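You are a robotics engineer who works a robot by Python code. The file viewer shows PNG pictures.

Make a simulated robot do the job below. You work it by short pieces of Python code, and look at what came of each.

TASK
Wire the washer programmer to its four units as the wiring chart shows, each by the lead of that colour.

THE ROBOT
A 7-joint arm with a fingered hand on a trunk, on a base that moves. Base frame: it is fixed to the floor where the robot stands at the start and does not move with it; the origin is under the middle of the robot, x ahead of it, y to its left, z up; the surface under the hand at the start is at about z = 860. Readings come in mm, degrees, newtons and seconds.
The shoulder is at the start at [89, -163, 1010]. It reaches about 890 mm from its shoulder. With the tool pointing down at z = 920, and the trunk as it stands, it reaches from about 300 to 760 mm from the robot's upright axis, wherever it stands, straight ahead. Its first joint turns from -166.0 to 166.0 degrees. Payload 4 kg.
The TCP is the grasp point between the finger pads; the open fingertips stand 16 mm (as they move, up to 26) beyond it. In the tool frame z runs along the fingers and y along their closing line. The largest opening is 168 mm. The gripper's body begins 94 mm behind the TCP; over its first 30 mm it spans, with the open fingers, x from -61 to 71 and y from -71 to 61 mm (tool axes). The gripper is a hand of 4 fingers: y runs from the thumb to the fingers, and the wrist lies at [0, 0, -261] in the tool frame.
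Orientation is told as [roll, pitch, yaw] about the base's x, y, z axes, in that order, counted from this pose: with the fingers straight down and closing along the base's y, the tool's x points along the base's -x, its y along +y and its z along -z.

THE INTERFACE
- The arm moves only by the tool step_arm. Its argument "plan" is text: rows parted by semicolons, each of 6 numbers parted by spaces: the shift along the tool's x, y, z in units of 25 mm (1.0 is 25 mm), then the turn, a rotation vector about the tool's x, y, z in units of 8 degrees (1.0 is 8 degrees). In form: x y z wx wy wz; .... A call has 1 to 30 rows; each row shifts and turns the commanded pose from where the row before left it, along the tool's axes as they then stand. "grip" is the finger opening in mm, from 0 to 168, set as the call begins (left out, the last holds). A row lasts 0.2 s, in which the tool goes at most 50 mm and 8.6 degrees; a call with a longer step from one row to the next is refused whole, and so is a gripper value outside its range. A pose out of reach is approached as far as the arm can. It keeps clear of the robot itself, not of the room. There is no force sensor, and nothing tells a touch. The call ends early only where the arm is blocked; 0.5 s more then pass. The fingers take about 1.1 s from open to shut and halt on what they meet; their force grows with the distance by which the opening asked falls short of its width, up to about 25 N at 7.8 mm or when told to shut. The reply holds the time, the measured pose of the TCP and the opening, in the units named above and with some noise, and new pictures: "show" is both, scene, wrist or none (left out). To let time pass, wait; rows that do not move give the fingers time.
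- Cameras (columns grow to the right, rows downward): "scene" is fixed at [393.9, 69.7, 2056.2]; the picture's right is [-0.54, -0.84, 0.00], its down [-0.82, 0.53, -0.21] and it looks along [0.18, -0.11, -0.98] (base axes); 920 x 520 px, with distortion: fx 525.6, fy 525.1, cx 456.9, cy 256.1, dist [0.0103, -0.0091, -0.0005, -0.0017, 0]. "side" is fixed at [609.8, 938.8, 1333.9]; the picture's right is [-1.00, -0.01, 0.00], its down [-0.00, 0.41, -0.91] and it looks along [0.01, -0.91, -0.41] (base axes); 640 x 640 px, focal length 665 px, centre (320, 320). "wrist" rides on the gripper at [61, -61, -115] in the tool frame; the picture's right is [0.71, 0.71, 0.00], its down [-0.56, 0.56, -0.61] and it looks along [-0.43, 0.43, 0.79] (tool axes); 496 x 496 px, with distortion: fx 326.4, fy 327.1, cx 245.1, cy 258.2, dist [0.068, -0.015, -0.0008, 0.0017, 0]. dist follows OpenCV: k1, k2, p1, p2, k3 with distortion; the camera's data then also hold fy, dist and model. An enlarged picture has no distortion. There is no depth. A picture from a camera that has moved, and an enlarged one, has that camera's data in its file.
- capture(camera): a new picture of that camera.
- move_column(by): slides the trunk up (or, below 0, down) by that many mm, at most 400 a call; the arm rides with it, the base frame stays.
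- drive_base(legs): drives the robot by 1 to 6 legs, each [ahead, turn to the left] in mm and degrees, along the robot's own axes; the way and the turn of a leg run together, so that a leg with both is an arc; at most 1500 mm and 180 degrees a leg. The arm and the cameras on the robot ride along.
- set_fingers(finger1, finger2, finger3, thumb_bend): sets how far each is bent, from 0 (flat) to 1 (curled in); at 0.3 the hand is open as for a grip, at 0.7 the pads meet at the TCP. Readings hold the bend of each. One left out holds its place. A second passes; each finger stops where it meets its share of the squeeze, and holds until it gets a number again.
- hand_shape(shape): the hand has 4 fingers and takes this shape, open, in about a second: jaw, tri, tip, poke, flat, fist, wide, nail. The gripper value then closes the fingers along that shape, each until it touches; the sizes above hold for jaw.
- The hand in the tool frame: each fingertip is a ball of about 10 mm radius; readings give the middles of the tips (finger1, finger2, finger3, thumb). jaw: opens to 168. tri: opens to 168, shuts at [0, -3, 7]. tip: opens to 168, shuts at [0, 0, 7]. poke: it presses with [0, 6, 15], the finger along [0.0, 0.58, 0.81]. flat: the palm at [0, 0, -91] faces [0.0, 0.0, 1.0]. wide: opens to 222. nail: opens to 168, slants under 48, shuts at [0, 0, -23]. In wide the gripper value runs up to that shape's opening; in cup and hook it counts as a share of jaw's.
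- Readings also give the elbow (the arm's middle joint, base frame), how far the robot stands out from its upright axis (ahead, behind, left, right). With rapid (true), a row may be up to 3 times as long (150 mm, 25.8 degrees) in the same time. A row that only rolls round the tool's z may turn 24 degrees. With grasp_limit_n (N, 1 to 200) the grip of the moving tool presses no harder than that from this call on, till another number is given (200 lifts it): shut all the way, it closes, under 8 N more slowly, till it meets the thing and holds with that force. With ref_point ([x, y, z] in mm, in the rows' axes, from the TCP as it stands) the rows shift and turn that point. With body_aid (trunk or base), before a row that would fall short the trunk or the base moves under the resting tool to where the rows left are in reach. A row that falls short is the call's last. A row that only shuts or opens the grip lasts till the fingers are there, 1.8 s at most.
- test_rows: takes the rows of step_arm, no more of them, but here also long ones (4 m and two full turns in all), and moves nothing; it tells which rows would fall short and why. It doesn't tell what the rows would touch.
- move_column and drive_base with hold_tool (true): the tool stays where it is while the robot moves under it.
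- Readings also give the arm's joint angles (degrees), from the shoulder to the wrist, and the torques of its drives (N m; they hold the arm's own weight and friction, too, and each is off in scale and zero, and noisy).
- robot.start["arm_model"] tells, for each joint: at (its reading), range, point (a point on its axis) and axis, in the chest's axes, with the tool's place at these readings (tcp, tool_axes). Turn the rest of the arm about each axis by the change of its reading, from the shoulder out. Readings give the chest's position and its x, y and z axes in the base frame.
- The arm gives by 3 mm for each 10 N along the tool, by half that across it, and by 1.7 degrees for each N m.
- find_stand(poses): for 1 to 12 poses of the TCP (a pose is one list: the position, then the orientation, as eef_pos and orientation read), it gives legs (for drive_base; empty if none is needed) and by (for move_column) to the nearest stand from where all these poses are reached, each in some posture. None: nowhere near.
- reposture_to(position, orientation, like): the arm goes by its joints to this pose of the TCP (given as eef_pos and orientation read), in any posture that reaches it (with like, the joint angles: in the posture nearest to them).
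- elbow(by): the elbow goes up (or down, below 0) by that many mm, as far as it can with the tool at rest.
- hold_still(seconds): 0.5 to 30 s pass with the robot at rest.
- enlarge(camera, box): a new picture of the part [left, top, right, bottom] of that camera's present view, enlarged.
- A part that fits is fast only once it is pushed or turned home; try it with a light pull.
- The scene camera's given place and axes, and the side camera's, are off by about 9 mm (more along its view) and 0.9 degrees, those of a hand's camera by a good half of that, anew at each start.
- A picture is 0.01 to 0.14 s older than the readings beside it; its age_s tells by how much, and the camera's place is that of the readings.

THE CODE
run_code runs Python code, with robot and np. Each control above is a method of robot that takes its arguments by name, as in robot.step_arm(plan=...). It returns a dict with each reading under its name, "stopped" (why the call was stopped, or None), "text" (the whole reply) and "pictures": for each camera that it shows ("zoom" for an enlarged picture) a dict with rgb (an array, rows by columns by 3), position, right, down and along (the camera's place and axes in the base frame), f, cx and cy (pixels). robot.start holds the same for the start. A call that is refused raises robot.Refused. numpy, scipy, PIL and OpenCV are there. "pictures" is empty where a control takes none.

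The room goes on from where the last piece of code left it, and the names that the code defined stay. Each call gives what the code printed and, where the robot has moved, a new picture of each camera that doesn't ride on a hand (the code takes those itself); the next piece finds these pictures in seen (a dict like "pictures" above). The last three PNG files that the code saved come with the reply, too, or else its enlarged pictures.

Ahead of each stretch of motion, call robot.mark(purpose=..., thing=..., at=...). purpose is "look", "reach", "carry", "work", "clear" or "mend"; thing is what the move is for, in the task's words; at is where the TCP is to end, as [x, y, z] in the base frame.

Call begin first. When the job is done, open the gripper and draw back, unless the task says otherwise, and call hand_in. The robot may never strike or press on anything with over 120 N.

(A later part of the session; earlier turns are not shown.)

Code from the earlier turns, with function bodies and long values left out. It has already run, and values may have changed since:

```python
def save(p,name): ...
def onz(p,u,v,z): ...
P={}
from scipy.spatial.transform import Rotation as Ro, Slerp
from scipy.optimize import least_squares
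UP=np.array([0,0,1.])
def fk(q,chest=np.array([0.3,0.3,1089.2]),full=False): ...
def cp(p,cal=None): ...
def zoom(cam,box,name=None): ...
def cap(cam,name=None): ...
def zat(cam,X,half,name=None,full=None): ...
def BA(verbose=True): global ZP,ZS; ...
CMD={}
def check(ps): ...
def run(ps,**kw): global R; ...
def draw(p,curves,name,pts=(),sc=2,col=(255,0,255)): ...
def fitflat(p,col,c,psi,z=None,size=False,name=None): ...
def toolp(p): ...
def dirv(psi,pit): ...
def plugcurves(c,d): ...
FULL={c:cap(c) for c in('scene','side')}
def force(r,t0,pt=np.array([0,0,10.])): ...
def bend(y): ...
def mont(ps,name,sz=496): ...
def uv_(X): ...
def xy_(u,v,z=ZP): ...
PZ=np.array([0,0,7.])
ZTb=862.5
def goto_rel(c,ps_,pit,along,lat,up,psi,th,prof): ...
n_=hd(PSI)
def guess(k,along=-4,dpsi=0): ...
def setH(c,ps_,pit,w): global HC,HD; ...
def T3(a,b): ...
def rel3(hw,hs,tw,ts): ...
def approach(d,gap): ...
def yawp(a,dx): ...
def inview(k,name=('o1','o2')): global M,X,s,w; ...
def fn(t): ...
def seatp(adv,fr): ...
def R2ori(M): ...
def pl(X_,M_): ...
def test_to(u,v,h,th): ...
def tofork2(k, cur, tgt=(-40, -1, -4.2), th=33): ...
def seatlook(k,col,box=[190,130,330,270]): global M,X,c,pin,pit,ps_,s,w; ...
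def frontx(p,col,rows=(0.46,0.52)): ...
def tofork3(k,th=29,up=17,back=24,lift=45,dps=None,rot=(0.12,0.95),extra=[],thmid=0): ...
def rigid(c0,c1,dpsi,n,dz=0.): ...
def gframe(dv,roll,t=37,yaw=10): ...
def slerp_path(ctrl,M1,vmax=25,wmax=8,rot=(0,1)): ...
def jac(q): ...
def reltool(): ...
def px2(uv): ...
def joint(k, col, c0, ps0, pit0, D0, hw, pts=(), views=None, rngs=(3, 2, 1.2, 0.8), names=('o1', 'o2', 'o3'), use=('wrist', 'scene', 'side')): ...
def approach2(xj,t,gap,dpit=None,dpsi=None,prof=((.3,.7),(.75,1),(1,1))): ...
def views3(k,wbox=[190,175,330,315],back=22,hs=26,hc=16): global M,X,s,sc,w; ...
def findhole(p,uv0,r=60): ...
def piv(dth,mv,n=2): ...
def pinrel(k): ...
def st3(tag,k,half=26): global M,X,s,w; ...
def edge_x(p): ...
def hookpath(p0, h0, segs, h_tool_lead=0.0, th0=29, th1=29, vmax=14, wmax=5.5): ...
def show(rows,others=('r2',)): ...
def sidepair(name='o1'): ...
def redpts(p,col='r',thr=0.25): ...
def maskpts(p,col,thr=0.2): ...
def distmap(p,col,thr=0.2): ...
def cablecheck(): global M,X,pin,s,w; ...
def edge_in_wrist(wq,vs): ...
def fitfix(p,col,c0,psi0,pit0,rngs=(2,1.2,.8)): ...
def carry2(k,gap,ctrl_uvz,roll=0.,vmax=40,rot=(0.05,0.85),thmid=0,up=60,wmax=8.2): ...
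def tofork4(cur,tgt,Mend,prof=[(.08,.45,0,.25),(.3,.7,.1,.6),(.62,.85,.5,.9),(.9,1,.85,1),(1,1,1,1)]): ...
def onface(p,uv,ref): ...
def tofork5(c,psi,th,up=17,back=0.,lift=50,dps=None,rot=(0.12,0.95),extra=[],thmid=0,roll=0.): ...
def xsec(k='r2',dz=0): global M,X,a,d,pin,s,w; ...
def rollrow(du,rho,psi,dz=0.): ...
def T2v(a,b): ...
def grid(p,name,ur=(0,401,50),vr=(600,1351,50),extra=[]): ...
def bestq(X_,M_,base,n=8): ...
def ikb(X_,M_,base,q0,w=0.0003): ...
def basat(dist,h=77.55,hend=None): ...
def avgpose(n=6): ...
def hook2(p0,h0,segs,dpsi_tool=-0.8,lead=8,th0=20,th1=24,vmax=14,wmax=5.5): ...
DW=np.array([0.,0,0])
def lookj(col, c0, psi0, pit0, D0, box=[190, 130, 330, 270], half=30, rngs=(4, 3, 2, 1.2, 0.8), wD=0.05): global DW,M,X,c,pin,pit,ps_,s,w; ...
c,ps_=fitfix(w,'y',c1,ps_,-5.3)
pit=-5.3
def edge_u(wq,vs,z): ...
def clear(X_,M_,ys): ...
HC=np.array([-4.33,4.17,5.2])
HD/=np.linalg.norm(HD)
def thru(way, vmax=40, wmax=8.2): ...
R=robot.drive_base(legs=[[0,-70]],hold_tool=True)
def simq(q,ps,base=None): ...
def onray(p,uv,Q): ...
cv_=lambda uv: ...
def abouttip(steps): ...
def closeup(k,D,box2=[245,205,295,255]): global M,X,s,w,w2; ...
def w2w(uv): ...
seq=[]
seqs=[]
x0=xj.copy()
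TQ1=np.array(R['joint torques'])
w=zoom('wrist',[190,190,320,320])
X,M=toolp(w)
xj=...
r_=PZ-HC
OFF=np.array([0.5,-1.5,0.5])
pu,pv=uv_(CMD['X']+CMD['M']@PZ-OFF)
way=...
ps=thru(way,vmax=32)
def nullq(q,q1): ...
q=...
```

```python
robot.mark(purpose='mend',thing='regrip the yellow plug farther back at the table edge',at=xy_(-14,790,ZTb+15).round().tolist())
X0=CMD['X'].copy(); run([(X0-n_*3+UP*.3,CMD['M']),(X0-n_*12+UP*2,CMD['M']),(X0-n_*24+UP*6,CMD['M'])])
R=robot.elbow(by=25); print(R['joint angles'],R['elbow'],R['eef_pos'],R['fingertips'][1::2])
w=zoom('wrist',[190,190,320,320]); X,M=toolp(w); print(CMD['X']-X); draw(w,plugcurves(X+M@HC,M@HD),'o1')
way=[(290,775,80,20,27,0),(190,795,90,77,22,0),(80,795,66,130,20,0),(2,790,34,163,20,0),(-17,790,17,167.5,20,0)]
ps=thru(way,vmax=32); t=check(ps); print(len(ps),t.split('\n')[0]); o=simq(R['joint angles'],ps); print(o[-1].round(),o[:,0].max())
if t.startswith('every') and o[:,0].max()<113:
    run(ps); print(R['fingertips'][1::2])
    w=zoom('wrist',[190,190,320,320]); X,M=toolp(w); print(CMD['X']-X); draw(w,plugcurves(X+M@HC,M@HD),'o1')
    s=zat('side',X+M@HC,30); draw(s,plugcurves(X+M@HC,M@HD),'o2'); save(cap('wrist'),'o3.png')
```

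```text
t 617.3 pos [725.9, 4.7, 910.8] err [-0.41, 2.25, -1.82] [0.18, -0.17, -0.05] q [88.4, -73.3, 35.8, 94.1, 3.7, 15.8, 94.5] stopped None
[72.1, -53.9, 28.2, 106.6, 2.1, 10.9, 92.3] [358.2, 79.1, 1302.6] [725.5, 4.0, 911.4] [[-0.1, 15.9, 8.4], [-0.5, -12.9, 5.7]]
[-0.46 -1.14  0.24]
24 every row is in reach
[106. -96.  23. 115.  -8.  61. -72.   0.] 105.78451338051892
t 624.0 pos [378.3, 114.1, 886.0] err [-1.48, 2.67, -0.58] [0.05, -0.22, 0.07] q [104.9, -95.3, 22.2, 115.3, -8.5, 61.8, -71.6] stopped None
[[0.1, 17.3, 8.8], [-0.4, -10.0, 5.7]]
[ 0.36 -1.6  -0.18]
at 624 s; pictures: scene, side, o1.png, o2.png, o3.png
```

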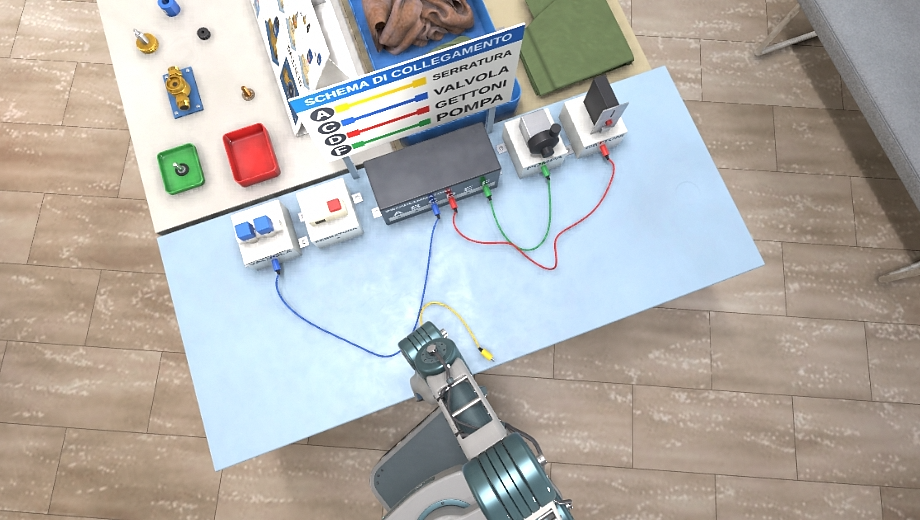

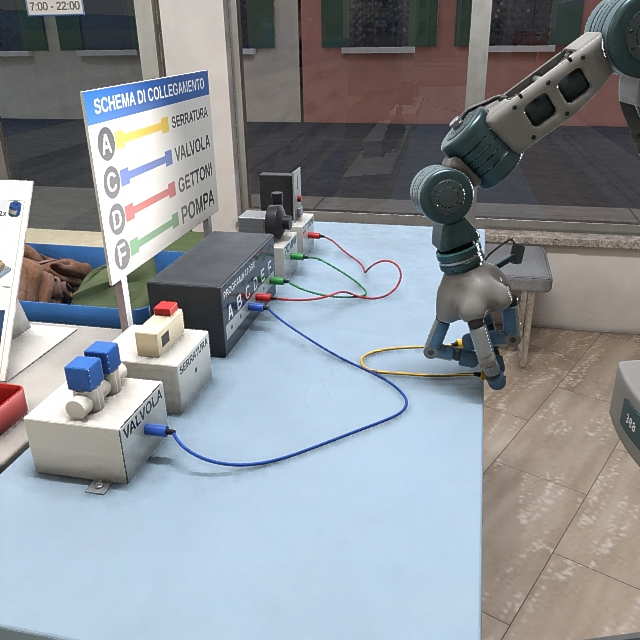

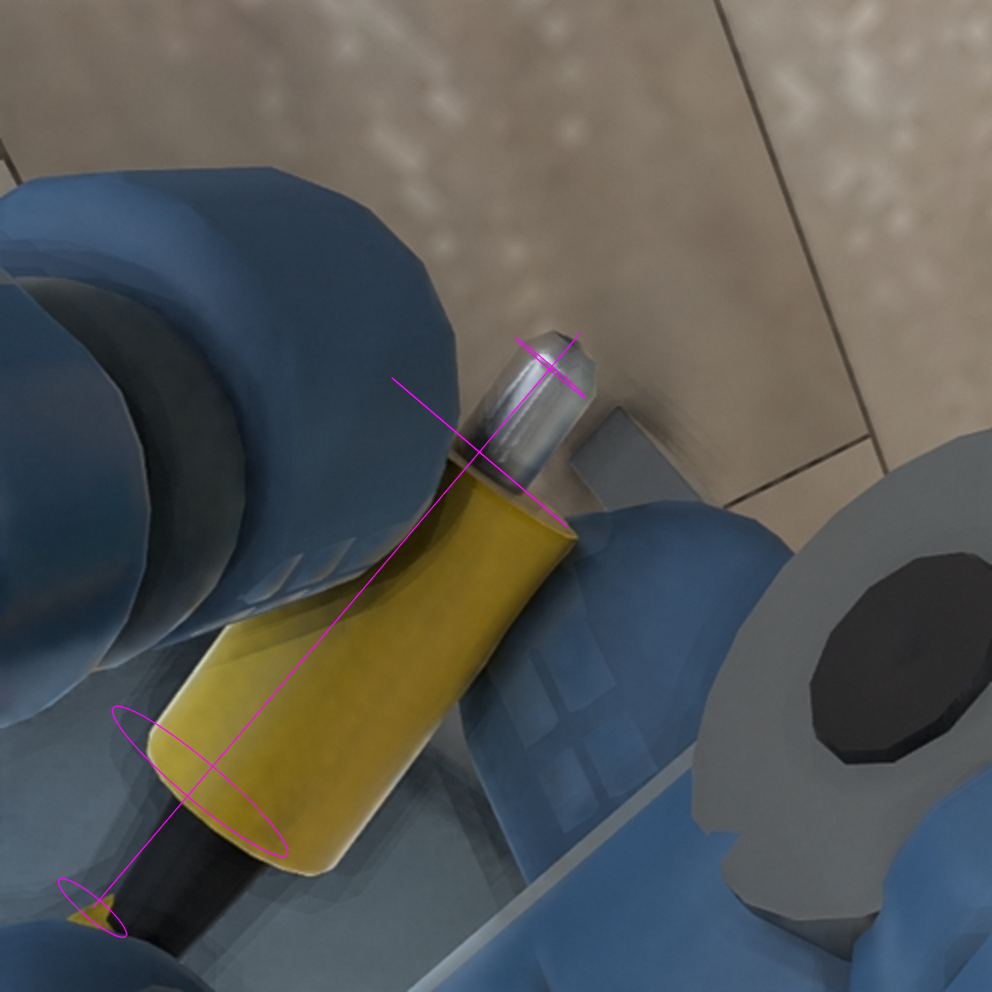

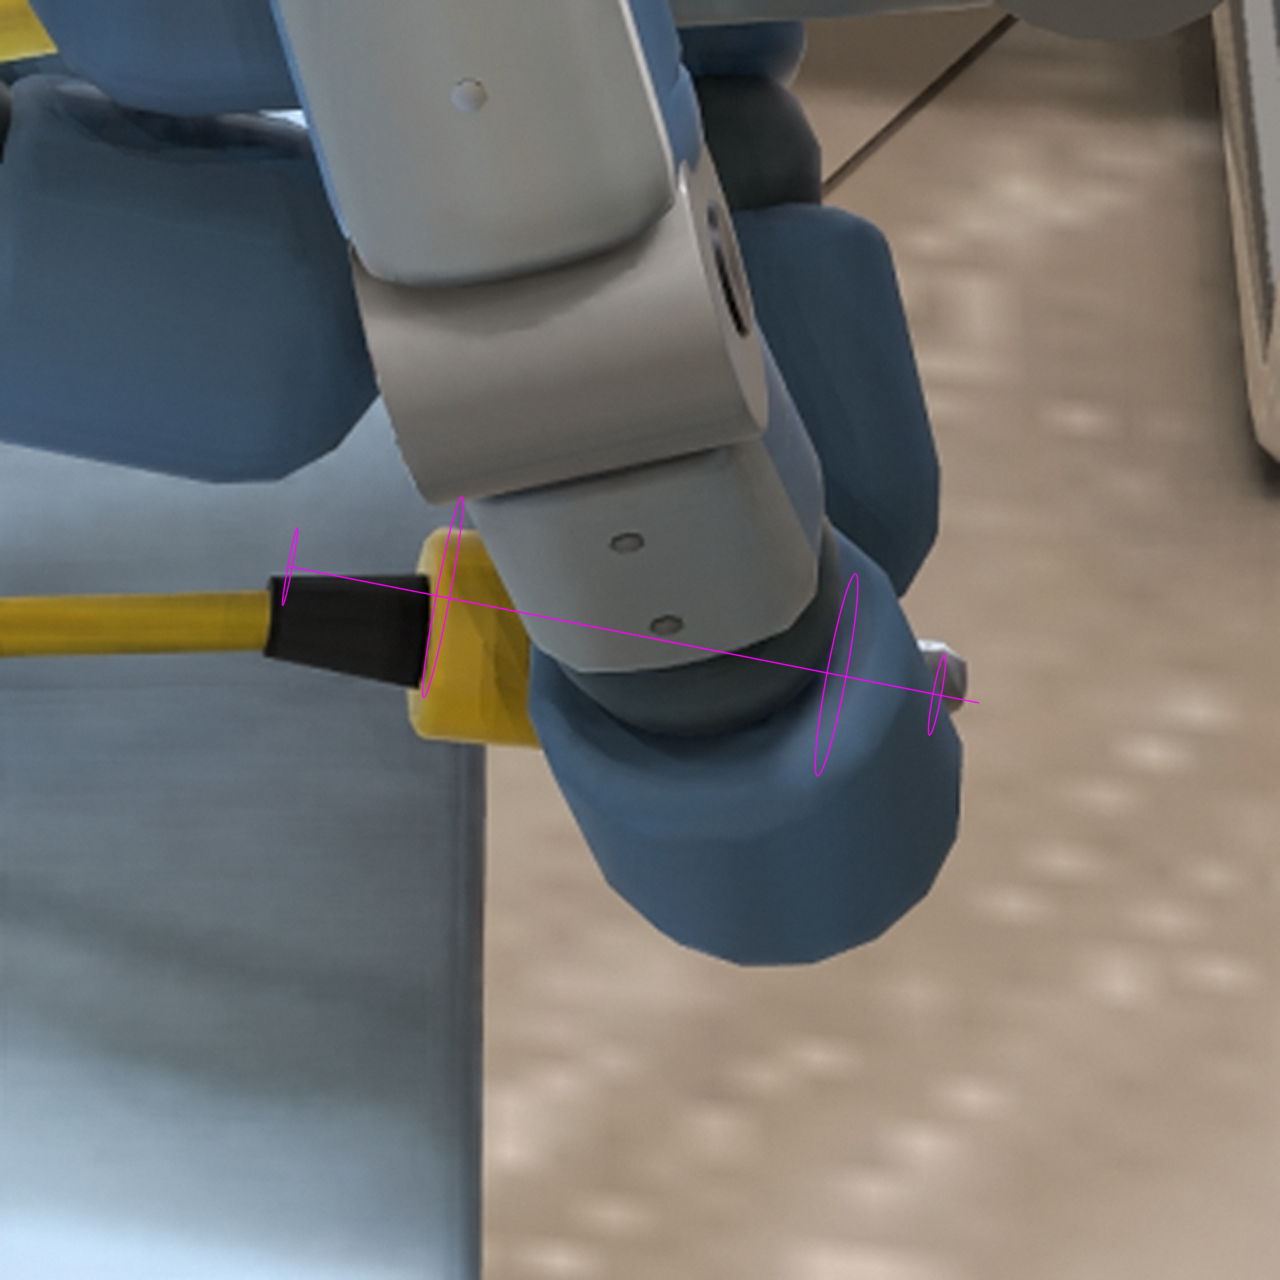

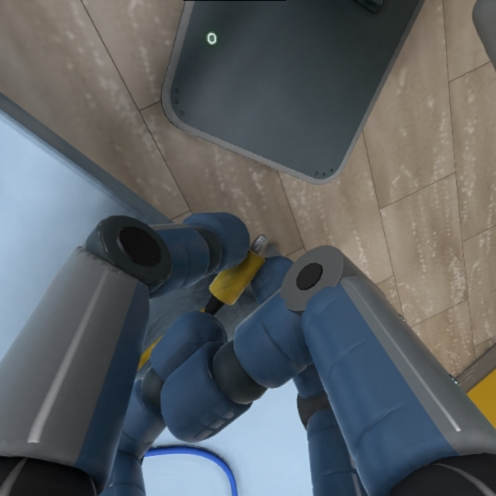

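```python
d=M@np.array([.92,-.05,.39]); lookj('y',X+M@np.array([-8.3,3.4,5.8]),np.degrees(np.arctan2(d[1],d[0])),np.degrees(np.arcsin(d[2])),np.array([0,0,0.]),box=[190,190,320,320],wD=1.0)
setH(c,ps_,pit,w)
wq=zoom('wrist',[0,80,200,280]); save(wq,'o3.png')
c0=onz(cp(FULL['scene']),486,354,ZP); a=fitflat(zat('scene',c0,16),'y',c0,200); print('y2',uv_(a[0]),a[1:])
```

```text
[('wrist', 'body', 84), ('wrist', 'boot', 26), ('side', 'body', 33), ('side', 'boot', 38)] res 0.099 D [ 0.7 -0.  -3.4]
uv [ -7.5 794.4] z 13.2 psi 171.7 pit -2.6 pinch along 9.4 left 3.6 up 4.9 pinch uv [-16.9 790.2] z 17.7 [0.1, 17.3, 8.8] [-0.4, -10.0, 5.7]
HC [-10.31   4.28   8.06] HD [ 0.92 -0.07  0.38] yaw rel 4.2 tilt rel 22.5
y2 [ 30.12 675.1 ] (np.float64(197.99941658711126), array([ 6.75, 25.6 ]), 90, 0.023401700257873886)
at 624 s; pictures: o1.png, o2.png, o3.png
```

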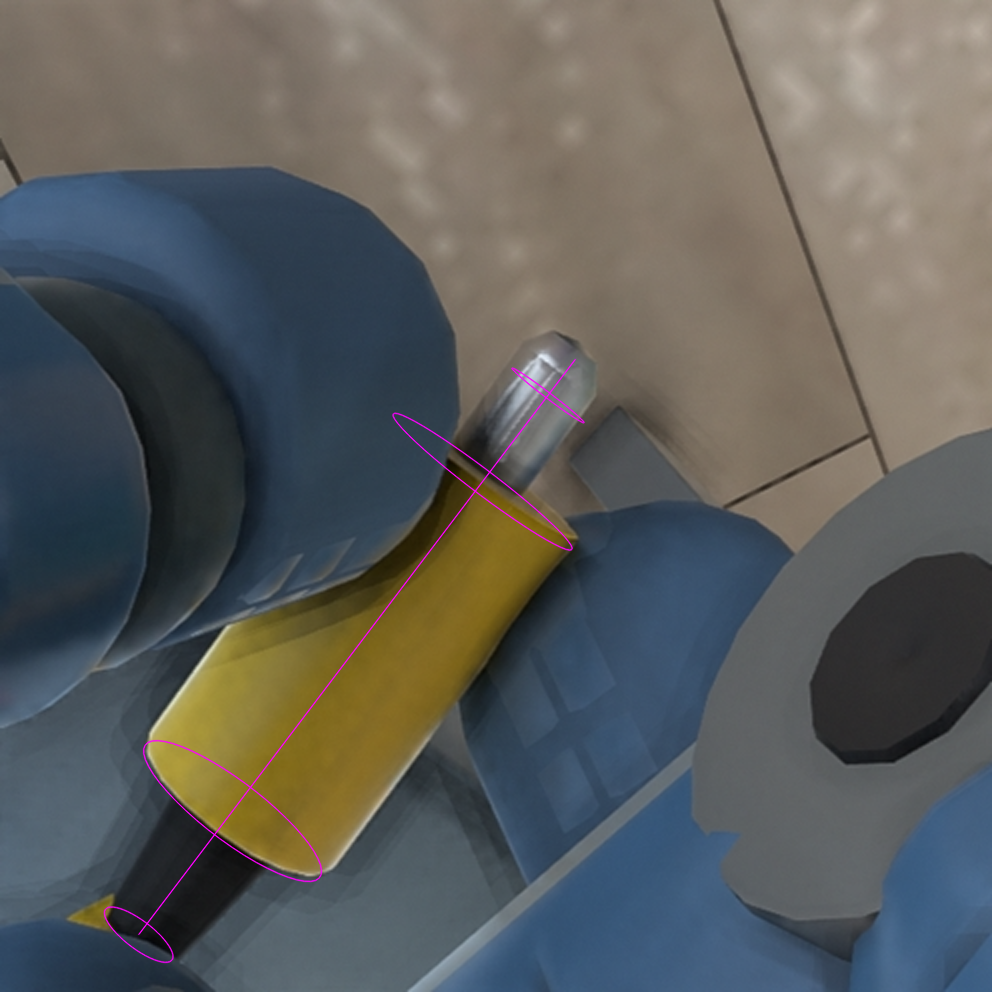

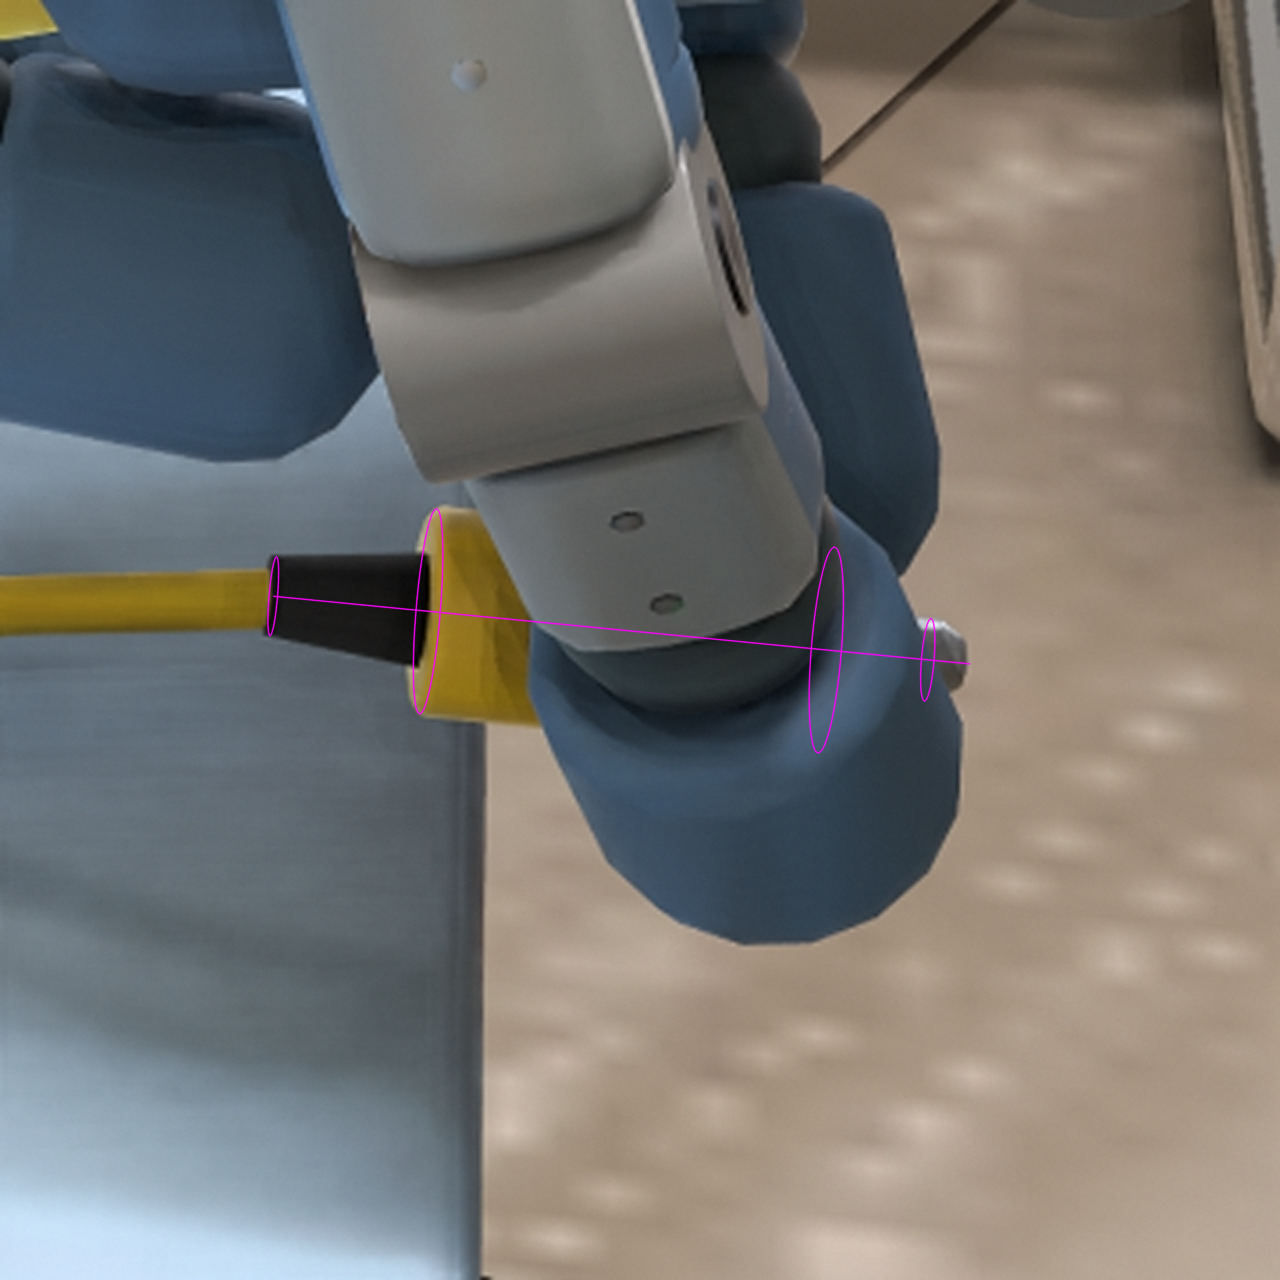

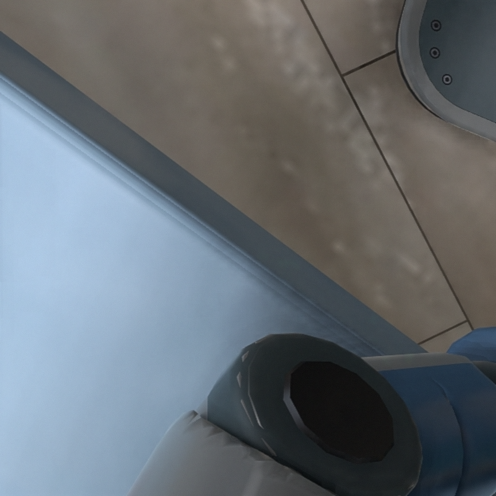

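```python
TQb=np.array(R['joint torques']); X0=CMD['X'].copy(); seq=[];seqs=[]
sref=xy_(-8,794,ZTb+8); seqs.append(zat('side',sref,26)); seq.append(zoom('wrist',[190,190,320,320]))
run([(X0-UP*a_-n_*b_,CMD['M']) for a_,b_ in [(3.5,.4),(7,.8),(9.2,.8)]]); print(force(R,TQb),R['fingertips'][1::2])
seqs.append(zat('side',sref,26)); w=zoom('wrist',[190,190,320,320]); seq.append(w); X,M=toolp(w); print(uv_(X+M@PZ),(X+M@PZ)[2]-ZTb)
mont(seqs[-2:],'o2',800); mont(seq[-2:],'o1',800)
```

```text
t 625.0 pos [378.0, 114.3, 877.5] err [-1.0, 2.7, 0.12] [0.05, -0.22, -0.03] q [104.6, -95.2, 23.5, 115.7, -8.2, 60.1, -71.9] stopped None
[0.  0.  0.5] [[0.1, 17.3, 8.8], [-0.4, -10.0, 5.7]]
[-17.43 789.61] 7.197682313731207
at 625 s; pictures: scene, side, o2.png, o1.png
```

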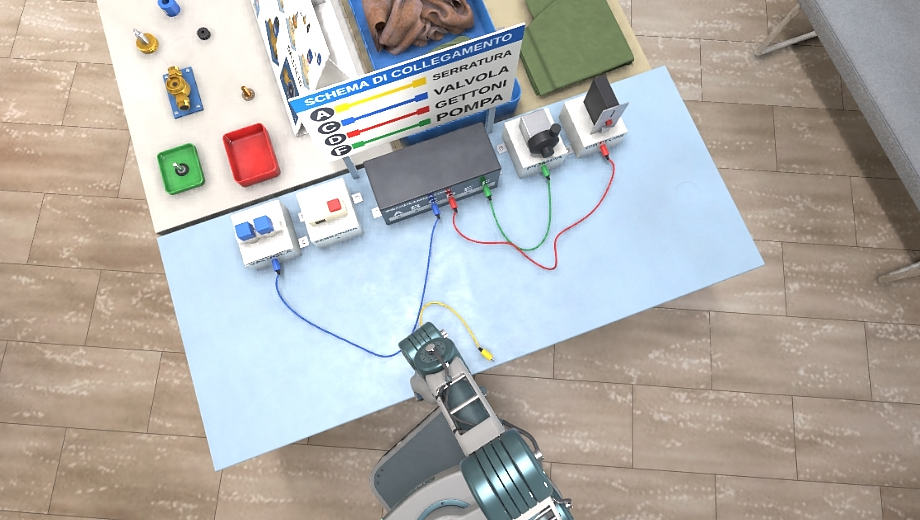

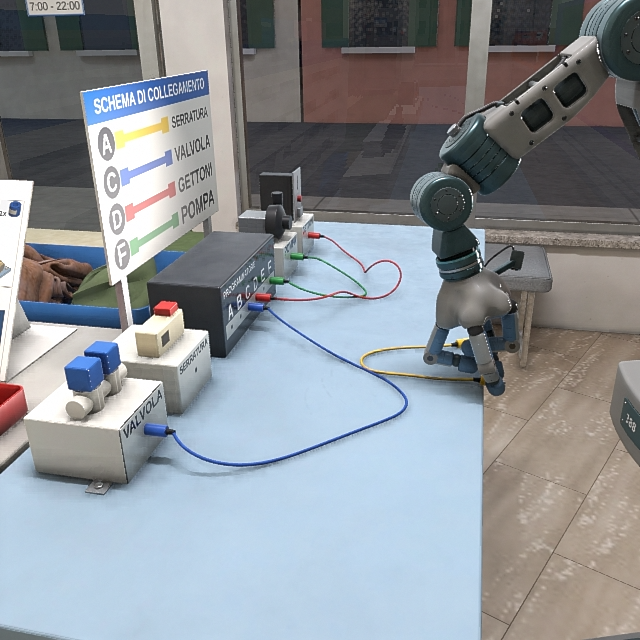

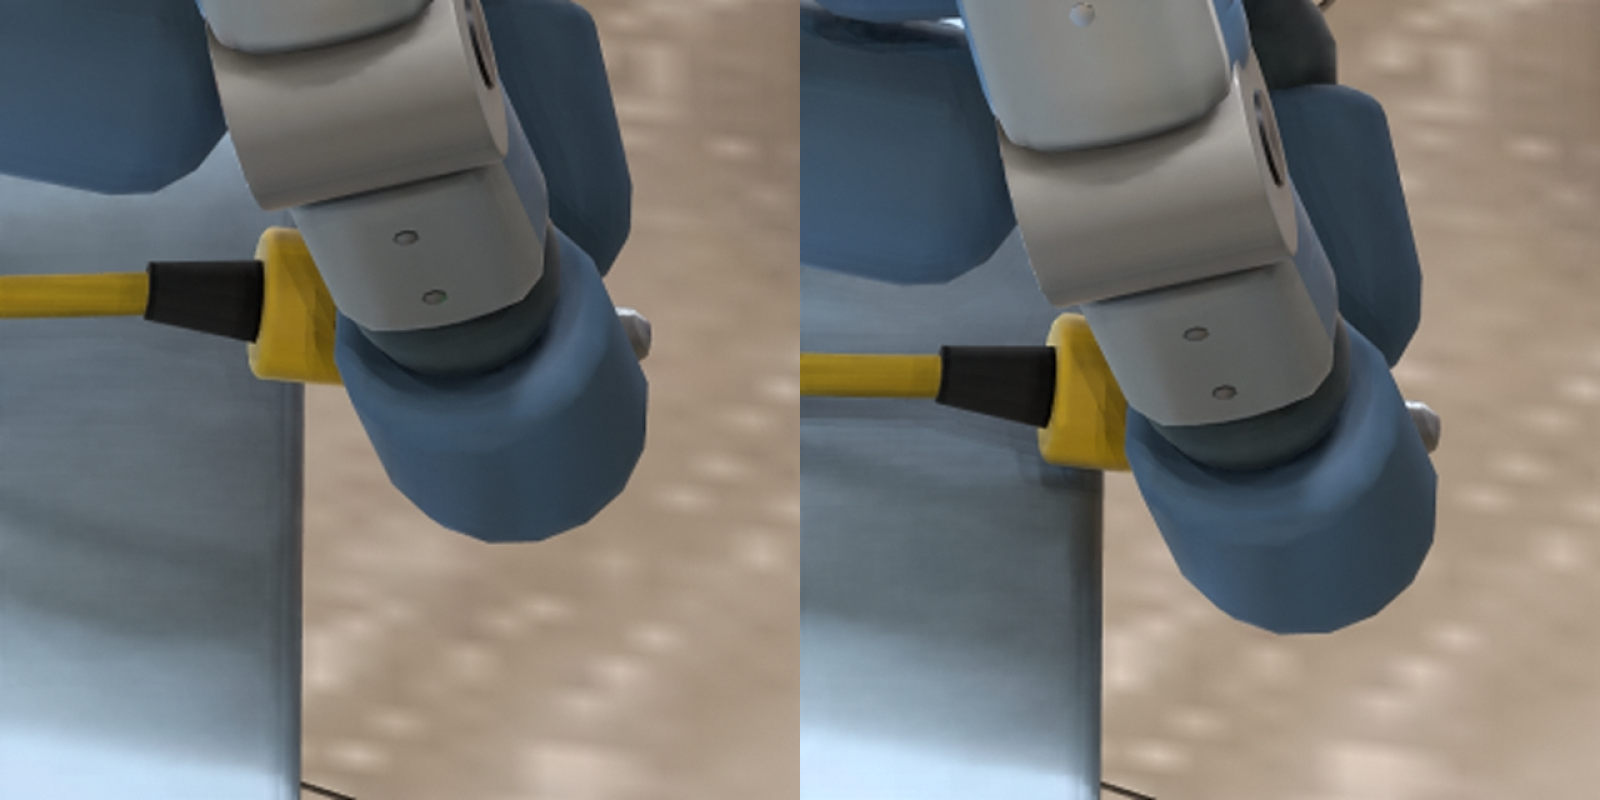

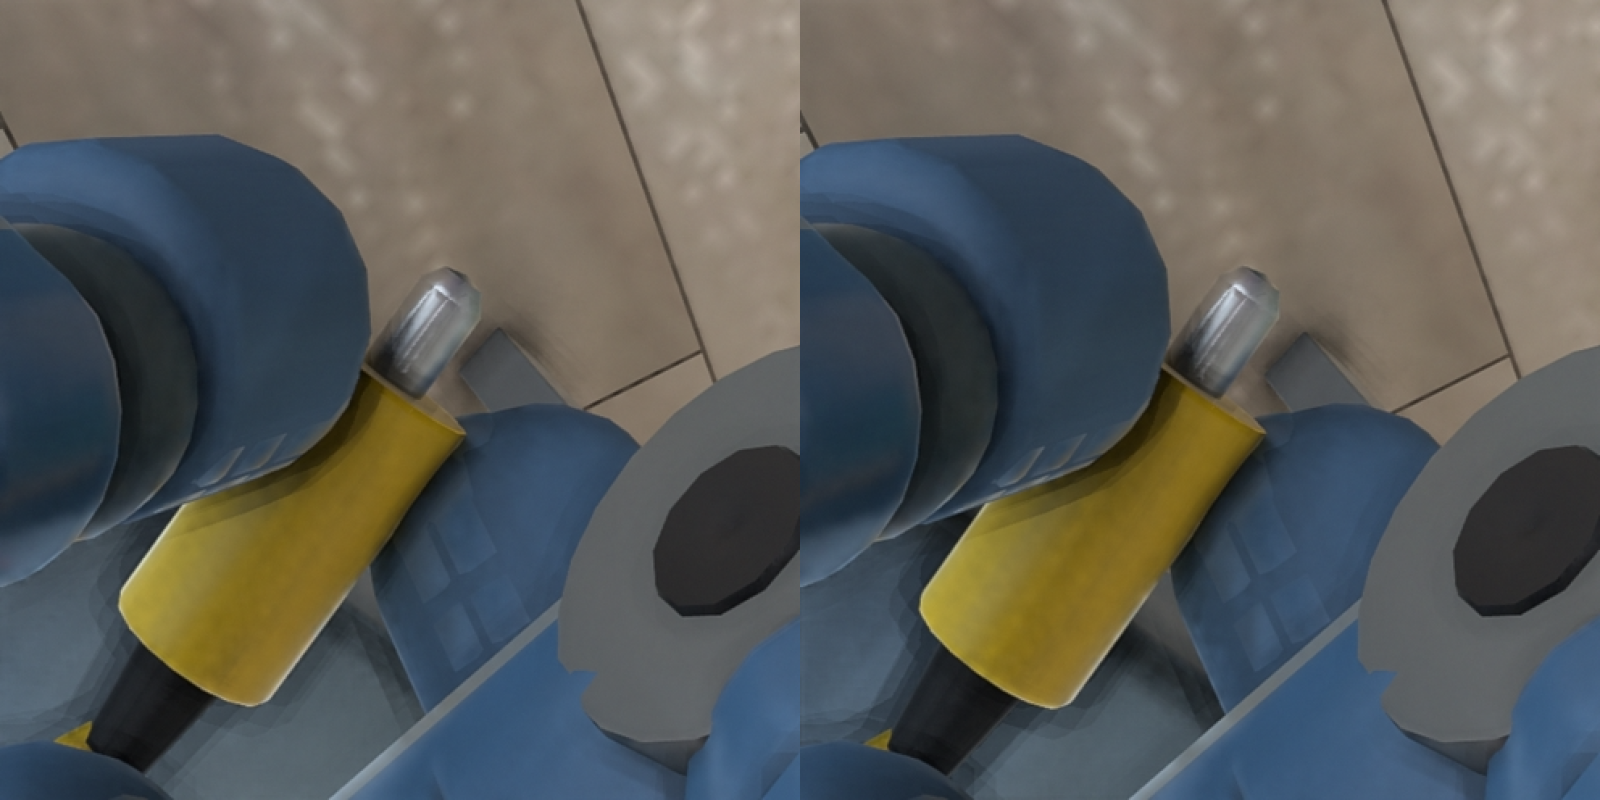

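```python
pin0=X+M@PZ; c0=X+M@np.array([-8.8,3.6,6.0])
R=robot.set_fingers(finger2=bend(23.3),thumb_bend=bend(16.8))
lookj('y',c0,171.5,-6,np.array([.5,0,-1.]),box=[190,190,320,320],wD=1.5)
```

```text
[('wrist', 'body', 110), ('wrist', 'boot', 38), ('side', 'body', 24), ('side', 'boot', 37)] res 0.093 D [-1.1  0.  -1. ]
uv [ -9.6 791.8] z 4.1 psi 166.6 pit -13.1 pinch along 6.8 left 2.3 up 4.9 pinch uv [-17.4 789.6] z 7.3 [0.4, 24.7, 7.4] [0.1, -18.9, 6.3]
at 626 s; pictures: scene, side, o1.png, o2.png
```

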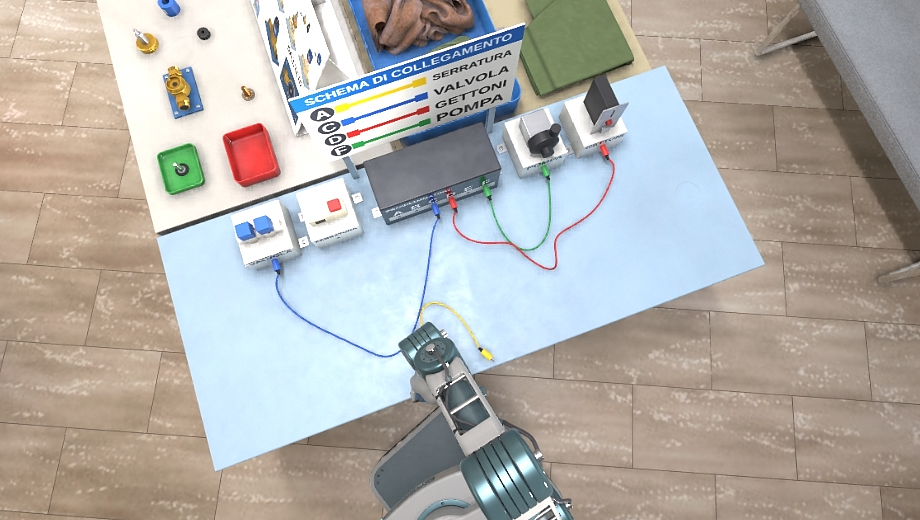

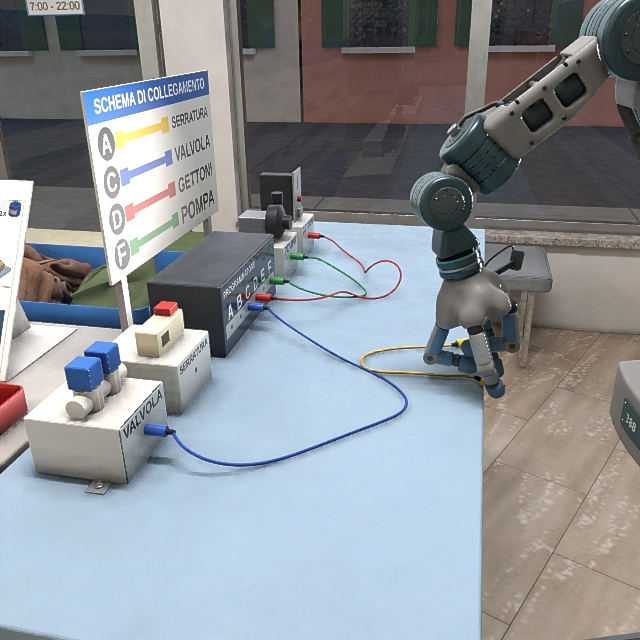

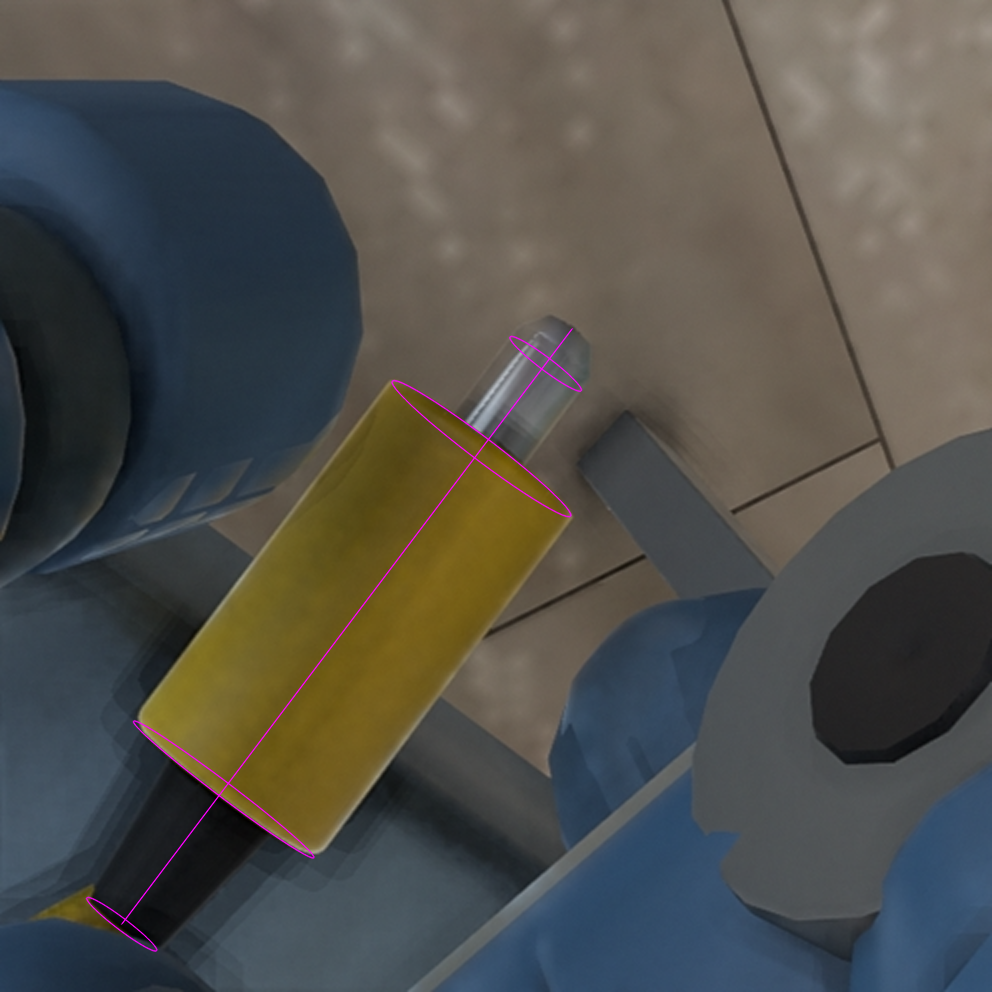

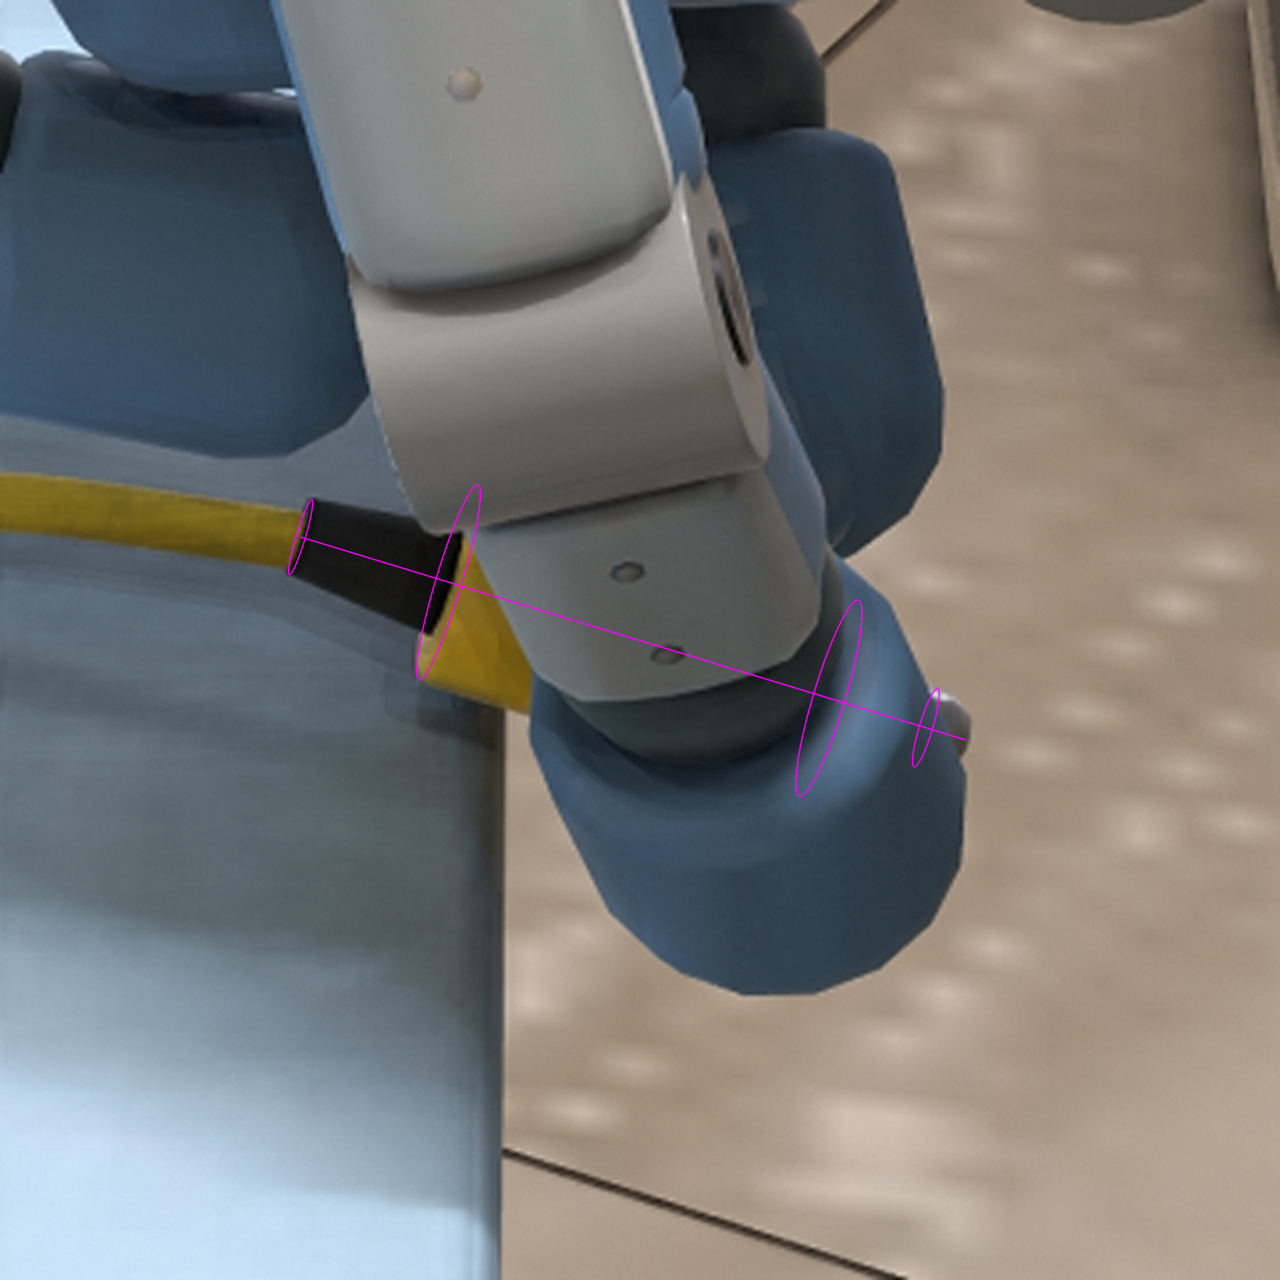

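```python
TQb=np.array(R['joint torques']); cT=c.copy(); pT=ps_; pitT=pit; DT=DW.copy()
rows=goto_rel(c,ps_,pit,3.2,3.3,0.3,166.8,22,[(.4,.55),(.8,.9),(1,1)]); print(check(rows).split('\n')[0])
run(rows); print(force(R,TQb))
lookj('y',c,ps_,pit,DW,box=[190,170,320,300],wD=1.0)
```

```text
every row is in reach
t 627.4 pos [382.6, 111.8, 873.1] err [-0.76, 2.33, -0.54] [0.05, 0.19, 0.0] q [103.1, -92.8, 25.9, 113.6, -9.1, 61.9, -71.3] stopped None
[ 0.2 -0.1 -0.5]
[('wrist', 'body', 102), ('wrist', 'boot', 14), ('side', 'body', 11), ('side', 'boot', 1)] res 0.085 D [-1.4  0.  -1. ]
uv [ -9.9 793.1] z 4.8 psi 165.2 pit -15.8 pinch along 3.9 left 3.6 up 0.5 pinch uv [-13.9 789.6] z 4.2 [0.2, 24.8, 6.6] [0.1, -18.9, 6.3]
at 627 s; pictures: scene, side, o1.png, o2.png
```

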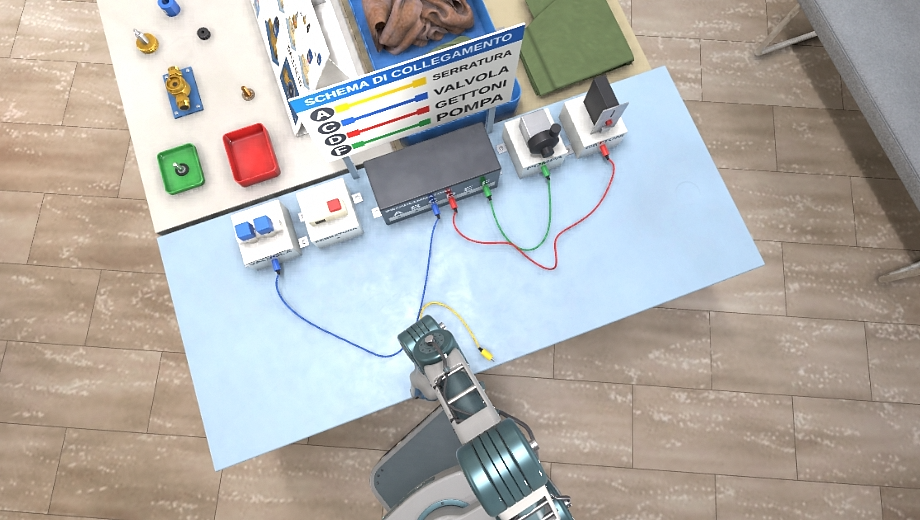

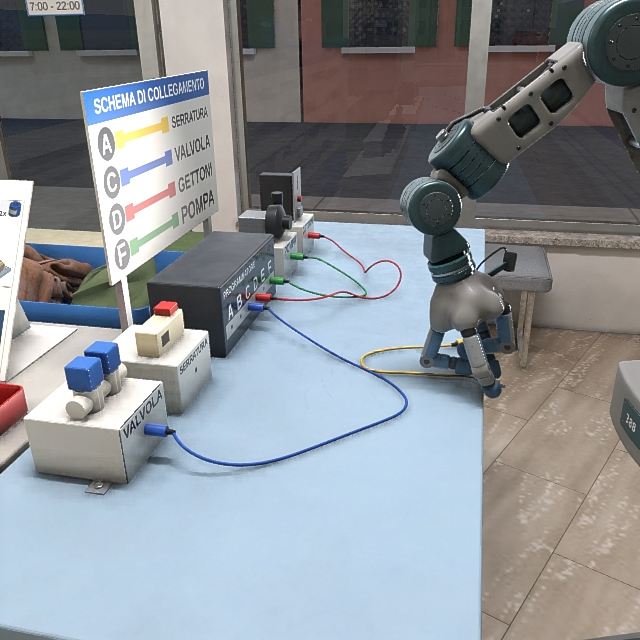

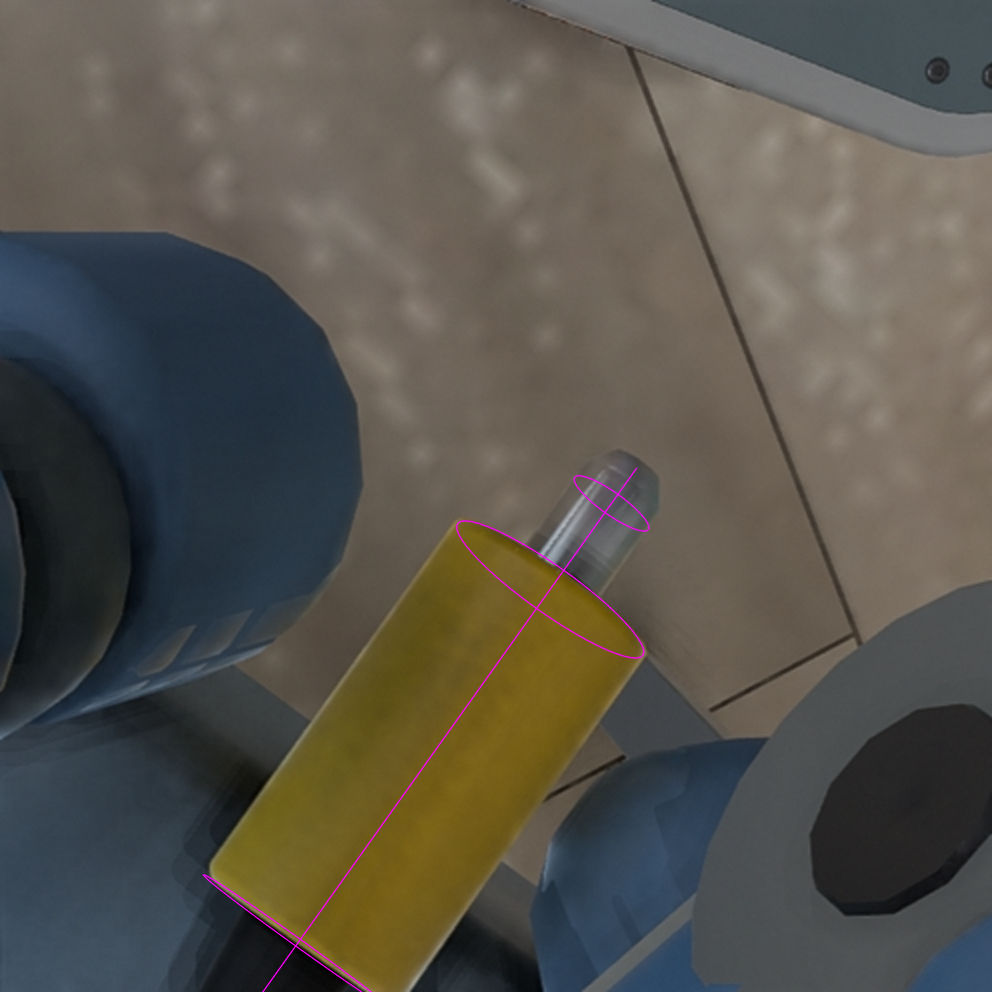

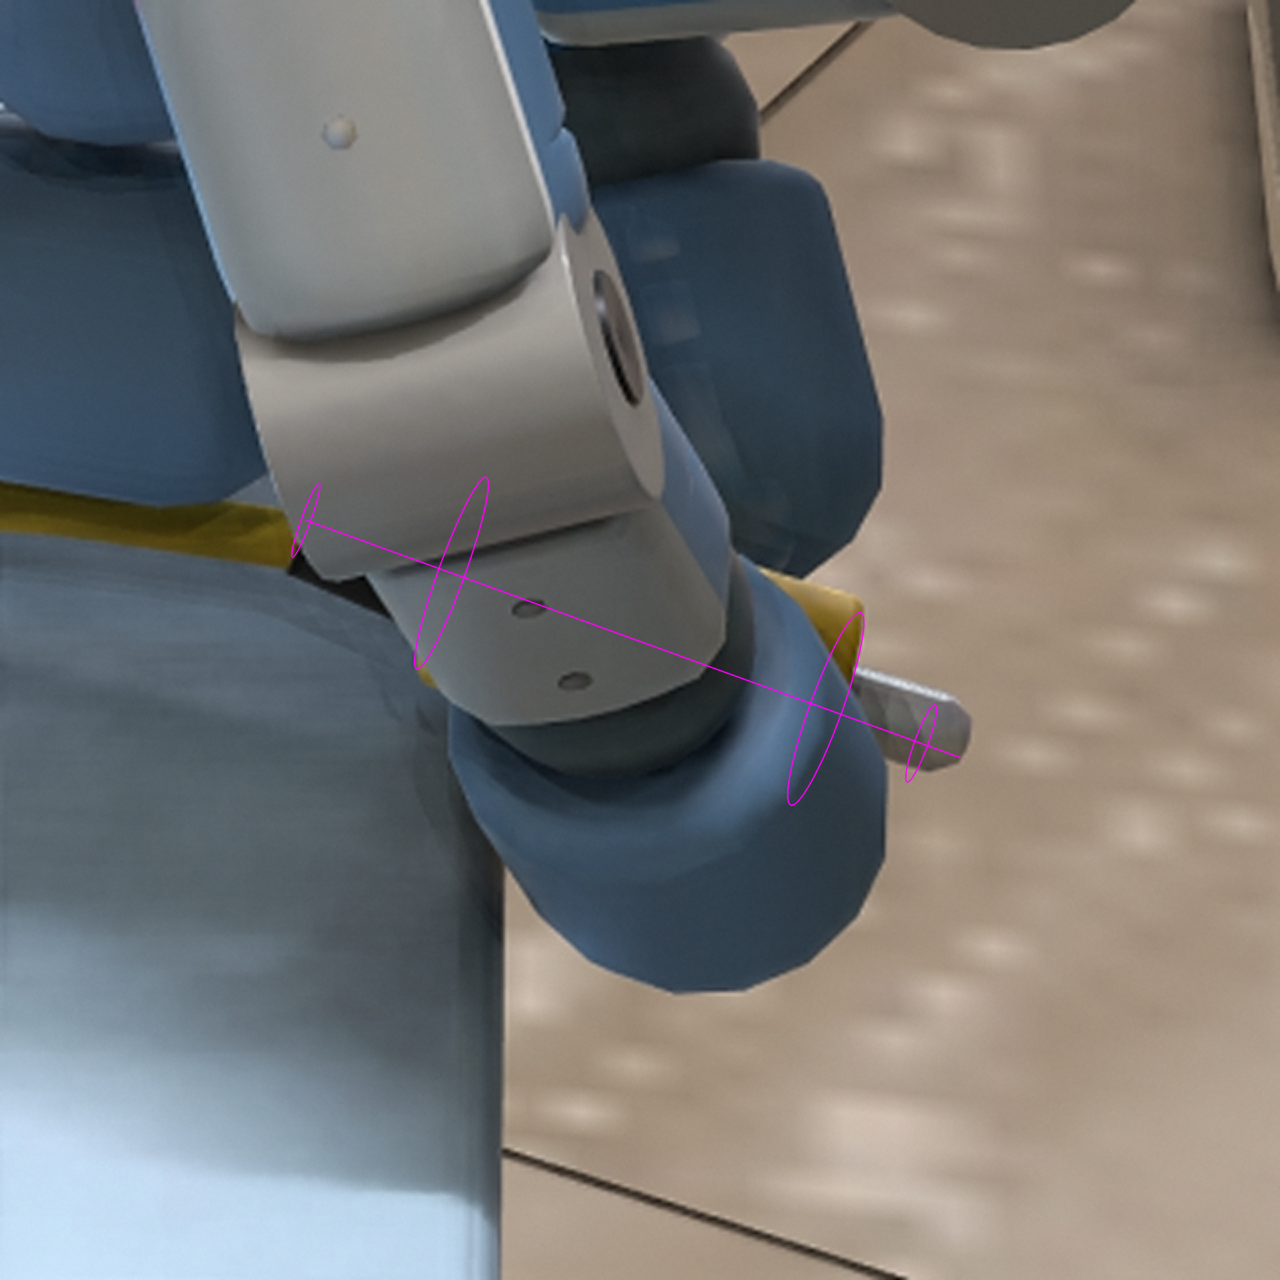

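```python
R=robot.set_fingers(finger2=0.72,thumb_bend=0.698); print(R['fingertips'][1::2],force(R,TQb))
w=zoom('wrist',[190,170,320,300]); X,M=toolp(w); setH(c,pT,pitT,w)
robot.mark(purpose='carry',thing='yellow lead plug to programmer socket A',at=(P['A']-n_*40).round().tolist())
s=zat('side',sref,26); draw(w,plugcurves(c,dirv(pT,pitT)),'o1'); save(s,'o2.png')
```

```text
[[0.2, 18.0, 9.4], [-0.4, -12.0, 6.3]] [ 0.3 -0.  -0.1]
HC [-3.7   3.6   5.01] HD [0.82 0.   0.57] yaw rel -0.3 tilt rel 35.0
at 629 s; pictures: scene, side, o1.png, o2.png
```

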